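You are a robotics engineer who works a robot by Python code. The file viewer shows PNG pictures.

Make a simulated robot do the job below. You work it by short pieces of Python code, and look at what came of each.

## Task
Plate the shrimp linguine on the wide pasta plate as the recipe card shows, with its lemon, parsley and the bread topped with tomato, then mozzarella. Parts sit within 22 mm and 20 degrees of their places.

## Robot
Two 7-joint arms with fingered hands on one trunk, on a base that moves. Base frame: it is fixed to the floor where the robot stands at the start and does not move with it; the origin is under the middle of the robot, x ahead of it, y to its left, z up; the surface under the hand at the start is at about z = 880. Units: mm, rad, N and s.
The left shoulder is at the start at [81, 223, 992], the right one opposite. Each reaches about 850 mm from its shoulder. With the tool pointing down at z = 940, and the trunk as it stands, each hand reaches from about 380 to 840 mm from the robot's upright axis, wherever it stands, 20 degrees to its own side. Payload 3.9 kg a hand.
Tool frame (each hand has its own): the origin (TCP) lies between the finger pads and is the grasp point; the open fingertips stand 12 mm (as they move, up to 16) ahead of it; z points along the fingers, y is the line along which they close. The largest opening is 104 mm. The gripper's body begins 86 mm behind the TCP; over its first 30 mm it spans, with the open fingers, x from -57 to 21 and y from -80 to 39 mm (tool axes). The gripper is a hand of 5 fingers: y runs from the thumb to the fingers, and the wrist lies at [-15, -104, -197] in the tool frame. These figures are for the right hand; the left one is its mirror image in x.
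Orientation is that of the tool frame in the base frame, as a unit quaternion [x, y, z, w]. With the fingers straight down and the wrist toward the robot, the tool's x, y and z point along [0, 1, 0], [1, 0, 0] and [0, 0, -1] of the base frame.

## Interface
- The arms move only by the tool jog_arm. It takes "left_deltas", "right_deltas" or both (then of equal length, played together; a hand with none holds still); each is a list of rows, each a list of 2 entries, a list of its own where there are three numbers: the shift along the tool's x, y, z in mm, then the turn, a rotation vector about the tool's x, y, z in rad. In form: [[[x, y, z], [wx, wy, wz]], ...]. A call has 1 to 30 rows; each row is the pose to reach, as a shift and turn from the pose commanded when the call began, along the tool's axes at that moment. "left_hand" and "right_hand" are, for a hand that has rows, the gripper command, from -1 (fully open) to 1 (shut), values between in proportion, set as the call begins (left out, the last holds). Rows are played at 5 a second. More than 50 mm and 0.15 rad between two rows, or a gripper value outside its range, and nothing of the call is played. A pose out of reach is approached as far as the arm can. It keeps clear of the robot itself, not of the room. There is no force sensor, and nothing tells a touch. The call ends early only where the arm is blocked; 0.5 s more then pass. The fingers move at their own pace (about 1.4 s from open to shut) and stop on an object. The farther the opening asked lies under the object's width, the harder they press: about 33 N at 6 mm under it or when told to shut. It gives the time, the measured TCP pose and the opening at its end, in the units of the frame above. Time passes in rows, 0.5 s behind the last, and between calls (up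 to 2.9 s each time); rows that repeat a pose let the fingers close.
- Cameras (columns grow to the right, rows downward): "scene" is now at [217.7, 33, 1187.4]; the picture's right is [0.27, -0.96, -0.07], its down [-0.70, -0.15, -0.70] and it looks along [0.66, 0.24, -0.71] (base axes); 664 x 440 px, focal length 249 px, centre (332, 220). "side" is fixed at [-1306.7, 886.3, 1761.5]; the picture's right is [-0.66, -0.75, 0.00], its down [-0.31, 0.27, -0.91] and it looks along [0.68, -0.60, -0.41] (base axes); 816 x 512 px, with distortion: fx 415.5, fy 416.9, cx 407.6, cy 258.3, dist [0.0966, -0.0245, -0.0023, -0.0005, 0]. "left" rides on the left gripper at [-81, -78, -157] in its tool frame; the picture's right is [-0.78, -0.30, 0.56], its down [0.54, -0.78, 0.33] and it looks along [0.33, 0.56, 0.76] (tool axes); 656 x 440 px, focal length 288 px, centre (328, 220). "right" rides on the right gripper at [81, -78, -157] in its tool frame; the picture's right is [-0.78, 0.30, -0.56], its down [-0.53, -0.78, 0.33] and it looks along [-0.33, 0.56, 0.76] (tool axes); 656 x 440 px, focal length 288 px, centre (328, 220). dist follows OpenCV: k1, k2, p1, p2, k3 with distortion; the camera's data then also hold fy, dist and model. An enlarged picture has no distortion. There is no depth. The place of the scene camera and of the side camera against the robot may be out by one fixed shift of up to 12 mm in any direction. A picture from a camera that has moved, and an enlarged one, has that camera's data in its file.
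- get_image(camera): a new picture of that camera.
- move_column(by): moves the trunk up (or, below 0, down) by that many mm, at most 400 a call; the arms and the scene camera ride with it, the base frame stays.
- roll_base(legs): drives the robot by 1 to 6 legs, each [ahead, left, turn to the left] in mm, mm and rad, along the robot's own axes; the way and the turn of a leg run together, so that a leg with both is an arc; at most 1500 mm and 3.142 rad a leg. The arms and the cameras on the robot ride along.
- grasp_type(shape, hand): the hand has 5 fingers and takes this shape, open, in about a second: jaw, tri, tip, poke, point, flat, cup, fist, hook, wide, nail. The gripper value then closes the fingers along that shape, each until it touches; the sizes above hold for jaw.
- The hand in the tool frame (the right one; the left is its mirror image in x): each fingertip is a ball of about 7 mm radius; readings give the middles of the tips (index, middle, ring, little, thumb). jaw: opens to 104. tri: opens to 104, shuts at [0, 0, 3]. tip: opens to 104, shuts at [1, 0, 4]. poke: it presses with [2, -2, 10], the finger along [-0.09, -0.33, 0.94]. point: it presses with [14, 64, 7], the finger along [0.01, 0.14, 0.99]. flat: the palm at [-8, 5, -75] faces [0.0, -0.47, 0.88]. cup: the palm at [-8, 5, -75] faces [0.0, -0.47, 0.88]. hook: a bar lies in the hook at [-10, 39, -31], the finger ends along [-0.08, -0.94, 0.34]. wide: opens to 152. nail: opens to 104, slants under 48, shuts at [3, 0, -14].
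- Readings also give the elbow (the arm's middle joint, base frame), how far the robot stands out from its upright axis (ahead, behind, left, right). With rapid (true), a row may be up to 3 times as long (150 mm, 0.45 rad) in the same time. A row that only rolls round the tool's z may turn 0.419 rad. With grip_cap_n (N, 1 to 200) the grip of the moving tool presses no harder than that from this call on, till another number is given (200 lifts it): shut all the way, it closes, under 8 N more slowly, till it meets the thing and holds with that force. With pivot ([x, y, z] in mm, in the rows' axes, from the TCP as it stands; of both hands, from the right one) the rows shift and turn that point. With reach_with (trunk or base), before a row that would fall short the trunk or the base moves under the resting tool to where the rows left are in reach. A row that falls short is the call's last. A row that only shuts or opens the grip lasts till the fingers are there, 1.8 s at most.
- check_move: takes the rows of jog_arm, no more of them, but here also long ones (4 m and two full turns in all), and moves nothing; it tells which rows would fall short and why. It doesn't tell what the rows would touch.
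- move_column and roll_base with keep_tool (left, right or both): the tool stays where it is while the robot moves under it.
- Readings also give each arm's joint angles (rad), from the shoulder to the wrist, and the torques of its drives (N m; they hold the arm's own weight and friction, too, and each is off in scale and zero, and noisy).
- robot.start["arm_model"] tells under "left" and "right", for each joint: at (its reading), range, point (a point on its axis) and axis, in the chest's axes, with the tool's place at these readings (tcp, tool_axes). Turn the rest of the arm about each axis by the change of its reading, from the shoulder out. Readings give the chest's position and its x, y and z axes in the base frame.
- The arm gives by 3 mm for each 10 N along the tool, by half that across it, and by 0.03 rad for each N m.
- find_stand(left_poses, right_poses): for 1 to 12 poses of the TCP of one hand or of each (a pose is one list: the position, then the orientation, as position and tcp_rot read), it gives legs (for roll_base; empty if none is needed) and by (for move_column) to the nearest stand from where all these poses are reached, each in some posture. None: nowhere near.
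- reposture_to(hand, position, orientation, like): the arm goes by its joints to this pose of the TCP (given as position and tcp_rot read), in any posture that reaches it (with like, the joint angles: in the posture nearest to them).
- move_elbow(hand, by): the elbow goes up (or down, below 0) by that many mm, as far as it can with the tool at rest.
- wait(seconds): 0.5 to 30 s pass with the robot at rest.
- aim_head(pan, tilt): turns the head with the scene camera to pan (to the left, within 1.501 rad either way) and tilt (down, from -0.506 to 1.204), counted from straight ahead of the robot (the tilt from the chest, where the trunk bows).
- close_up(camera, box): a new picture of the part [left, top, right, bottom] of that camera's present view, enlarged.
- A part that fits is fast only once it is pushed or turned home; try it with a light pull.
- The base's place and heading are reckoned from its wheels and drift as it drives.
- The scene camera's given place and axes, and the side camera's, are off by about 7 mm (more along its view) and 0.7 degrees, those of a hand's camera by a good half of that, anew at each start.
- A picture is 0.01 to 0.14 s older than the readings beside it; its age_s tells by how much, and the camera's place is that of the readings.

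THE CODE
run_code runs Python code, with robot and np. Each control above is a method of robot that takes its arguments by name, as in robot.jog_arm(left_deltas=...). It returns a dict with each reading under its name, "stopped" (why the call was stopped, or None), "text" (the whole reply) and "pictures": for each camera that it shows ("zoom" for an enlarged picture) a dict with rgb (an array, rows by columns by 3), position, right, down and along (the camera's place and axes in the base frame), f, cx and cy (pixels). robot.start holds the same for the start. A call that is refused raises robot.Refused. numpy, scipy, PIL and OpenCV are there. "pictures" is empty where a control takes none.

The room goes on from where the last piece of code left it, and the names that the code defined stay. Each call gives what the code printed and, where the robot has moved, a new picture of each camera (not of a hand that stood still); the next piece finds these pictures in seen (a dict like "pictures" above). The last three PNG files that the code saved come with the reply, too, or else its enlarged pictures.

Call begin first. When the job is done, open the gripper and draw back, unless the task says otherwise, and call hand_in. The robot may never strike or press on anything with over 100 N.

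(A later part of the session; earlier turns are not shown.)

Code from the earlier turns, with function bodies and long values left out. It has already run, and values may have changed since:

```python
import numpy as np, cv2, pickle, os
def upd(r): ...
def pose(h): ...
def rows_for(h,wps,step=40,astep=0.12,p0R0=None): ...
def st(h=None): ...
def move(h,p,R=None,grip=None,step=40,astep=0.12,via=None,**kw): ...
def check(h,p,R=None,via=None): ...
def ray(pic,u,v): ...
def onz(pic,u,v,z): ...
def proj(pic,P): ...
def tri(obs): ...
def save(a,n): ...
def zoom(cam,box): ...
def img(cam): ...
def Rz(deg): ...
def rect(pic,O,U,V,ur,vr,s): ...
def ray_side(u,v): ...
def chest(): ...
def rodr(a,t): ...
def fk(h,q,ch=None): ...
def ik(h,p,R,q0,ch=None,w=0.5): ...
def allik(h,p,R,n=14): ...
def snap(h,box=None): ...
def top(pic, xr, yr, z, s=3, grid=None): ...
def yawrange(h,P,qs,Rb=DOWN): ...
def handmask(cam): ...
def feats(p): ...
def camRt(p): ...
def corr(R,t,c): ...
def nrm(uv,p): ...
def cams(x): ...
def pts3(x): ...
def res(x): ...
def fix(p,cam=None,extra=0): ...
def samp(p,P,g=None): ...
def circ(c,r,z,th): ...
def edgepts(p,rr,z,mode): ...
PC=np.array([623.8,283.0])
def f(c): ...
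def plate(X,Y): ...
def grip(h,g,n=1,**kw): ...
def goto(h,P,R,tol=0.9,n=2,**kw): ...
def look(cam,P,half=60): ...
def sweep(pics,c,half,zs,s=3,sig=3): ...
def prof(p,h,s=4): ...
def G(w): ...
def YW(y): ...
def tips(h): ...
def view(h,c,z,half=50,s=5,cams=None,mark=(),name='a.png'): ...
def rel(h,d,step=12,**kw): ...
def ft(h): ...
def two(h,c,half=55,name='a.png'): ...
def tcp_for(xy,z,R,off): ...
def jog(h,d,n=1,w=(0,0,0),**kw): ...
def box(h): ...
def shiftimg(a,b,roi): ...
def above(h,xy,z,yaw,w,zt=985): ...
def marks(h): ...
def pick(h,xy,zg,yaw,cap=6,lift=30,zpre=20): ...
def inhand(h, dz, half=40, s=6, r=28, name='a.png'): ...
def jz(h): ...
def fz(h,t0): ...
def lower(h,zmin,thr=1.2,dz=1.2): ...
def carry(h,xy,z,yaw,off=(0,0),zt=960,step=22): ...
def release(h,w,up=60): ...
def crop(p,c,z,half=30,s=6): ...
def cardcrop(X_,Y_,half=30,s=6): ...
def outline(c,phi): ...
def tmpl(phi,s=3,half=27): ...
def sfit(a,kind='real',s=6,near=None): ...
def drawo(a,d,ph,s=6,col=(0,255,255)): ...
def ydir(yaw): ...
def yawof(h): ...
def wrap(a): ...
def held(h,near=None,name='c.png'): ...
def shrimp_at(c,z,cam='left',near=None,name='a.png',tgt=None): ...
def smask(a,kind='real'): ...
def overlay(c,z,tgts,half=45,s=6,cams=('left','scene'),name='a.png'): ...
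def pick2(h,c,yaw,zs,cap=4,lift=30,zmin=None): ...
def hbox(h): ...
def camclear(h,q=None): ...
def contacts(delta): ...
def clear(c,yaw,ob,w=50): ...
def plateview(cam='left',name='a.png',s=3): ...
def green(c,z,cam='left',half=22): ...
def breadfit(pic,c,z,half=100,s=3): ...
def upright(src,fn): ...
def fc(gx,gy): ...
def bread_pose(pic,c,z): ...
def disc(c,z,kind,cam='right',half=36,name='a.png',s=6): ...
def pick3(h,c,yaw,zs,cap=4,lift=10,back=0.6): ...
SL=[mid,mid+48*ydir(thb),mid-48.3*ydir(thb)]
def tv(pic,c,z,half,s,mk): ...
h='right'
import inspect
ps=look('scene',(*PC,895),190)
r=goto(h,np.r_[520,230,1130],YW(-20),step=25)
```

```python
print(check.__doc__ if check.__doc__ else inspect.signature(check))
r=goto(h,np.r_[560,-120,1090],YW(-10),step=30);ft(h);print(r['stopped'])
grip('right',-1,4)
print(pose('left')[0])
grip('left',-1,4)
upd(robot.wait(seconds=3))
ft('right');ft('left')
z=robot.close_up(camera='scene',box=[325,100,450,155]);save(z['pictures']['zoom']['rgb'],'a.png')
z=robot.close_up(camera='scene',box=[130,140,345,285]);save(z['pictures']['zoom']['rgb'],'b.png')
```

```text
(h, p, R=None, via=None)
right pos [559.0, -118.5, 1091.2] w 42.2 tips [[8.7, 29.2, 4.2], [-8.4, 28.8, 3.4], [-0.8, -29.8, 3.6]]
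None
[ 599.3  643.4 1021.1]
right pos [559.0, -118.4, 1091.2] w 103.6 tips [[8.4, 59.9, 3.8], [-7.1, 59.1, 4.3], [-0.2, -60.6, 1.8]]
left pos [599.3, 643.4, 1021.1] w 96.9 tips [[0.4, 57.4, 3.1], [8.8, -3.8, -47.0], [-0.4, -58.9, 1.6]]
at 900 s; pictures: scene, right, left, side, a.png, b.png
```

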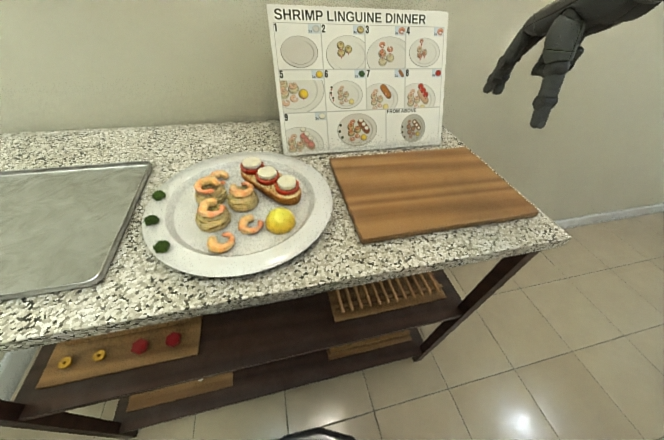

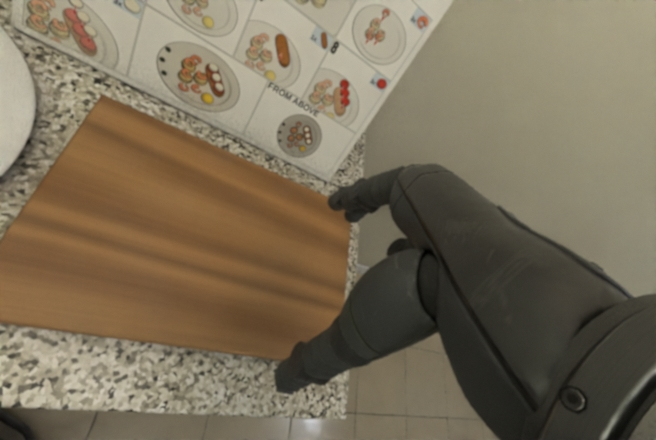

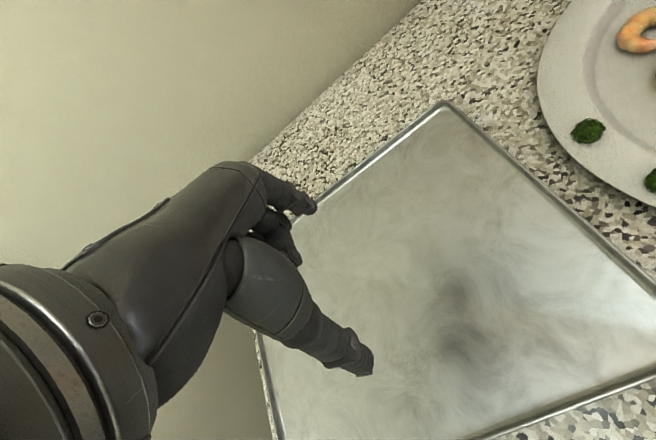

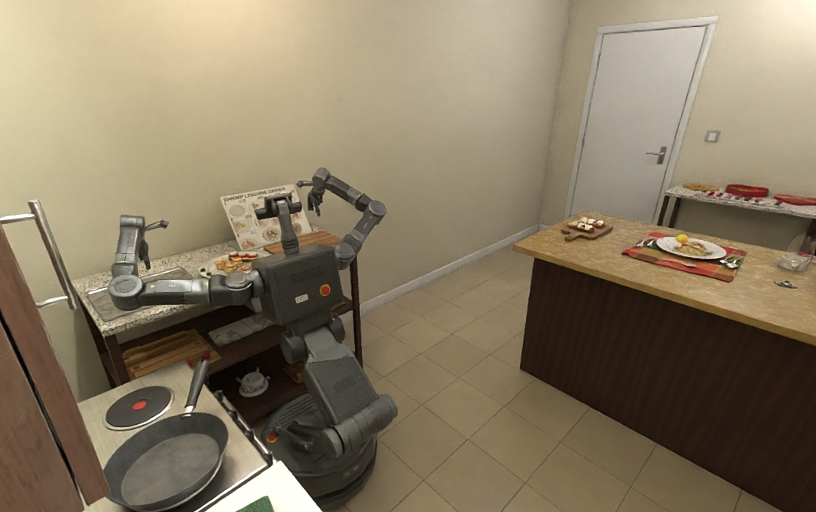

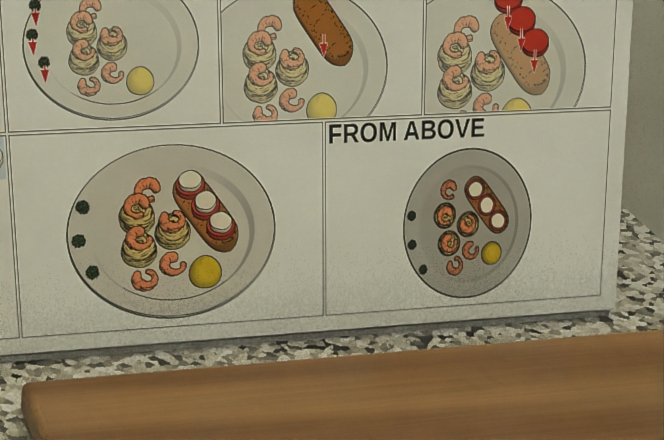

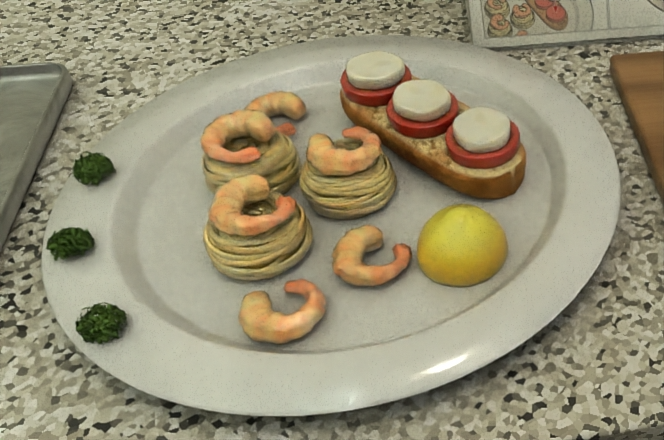

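Request:
hand_in()

```text
Handed in.
```

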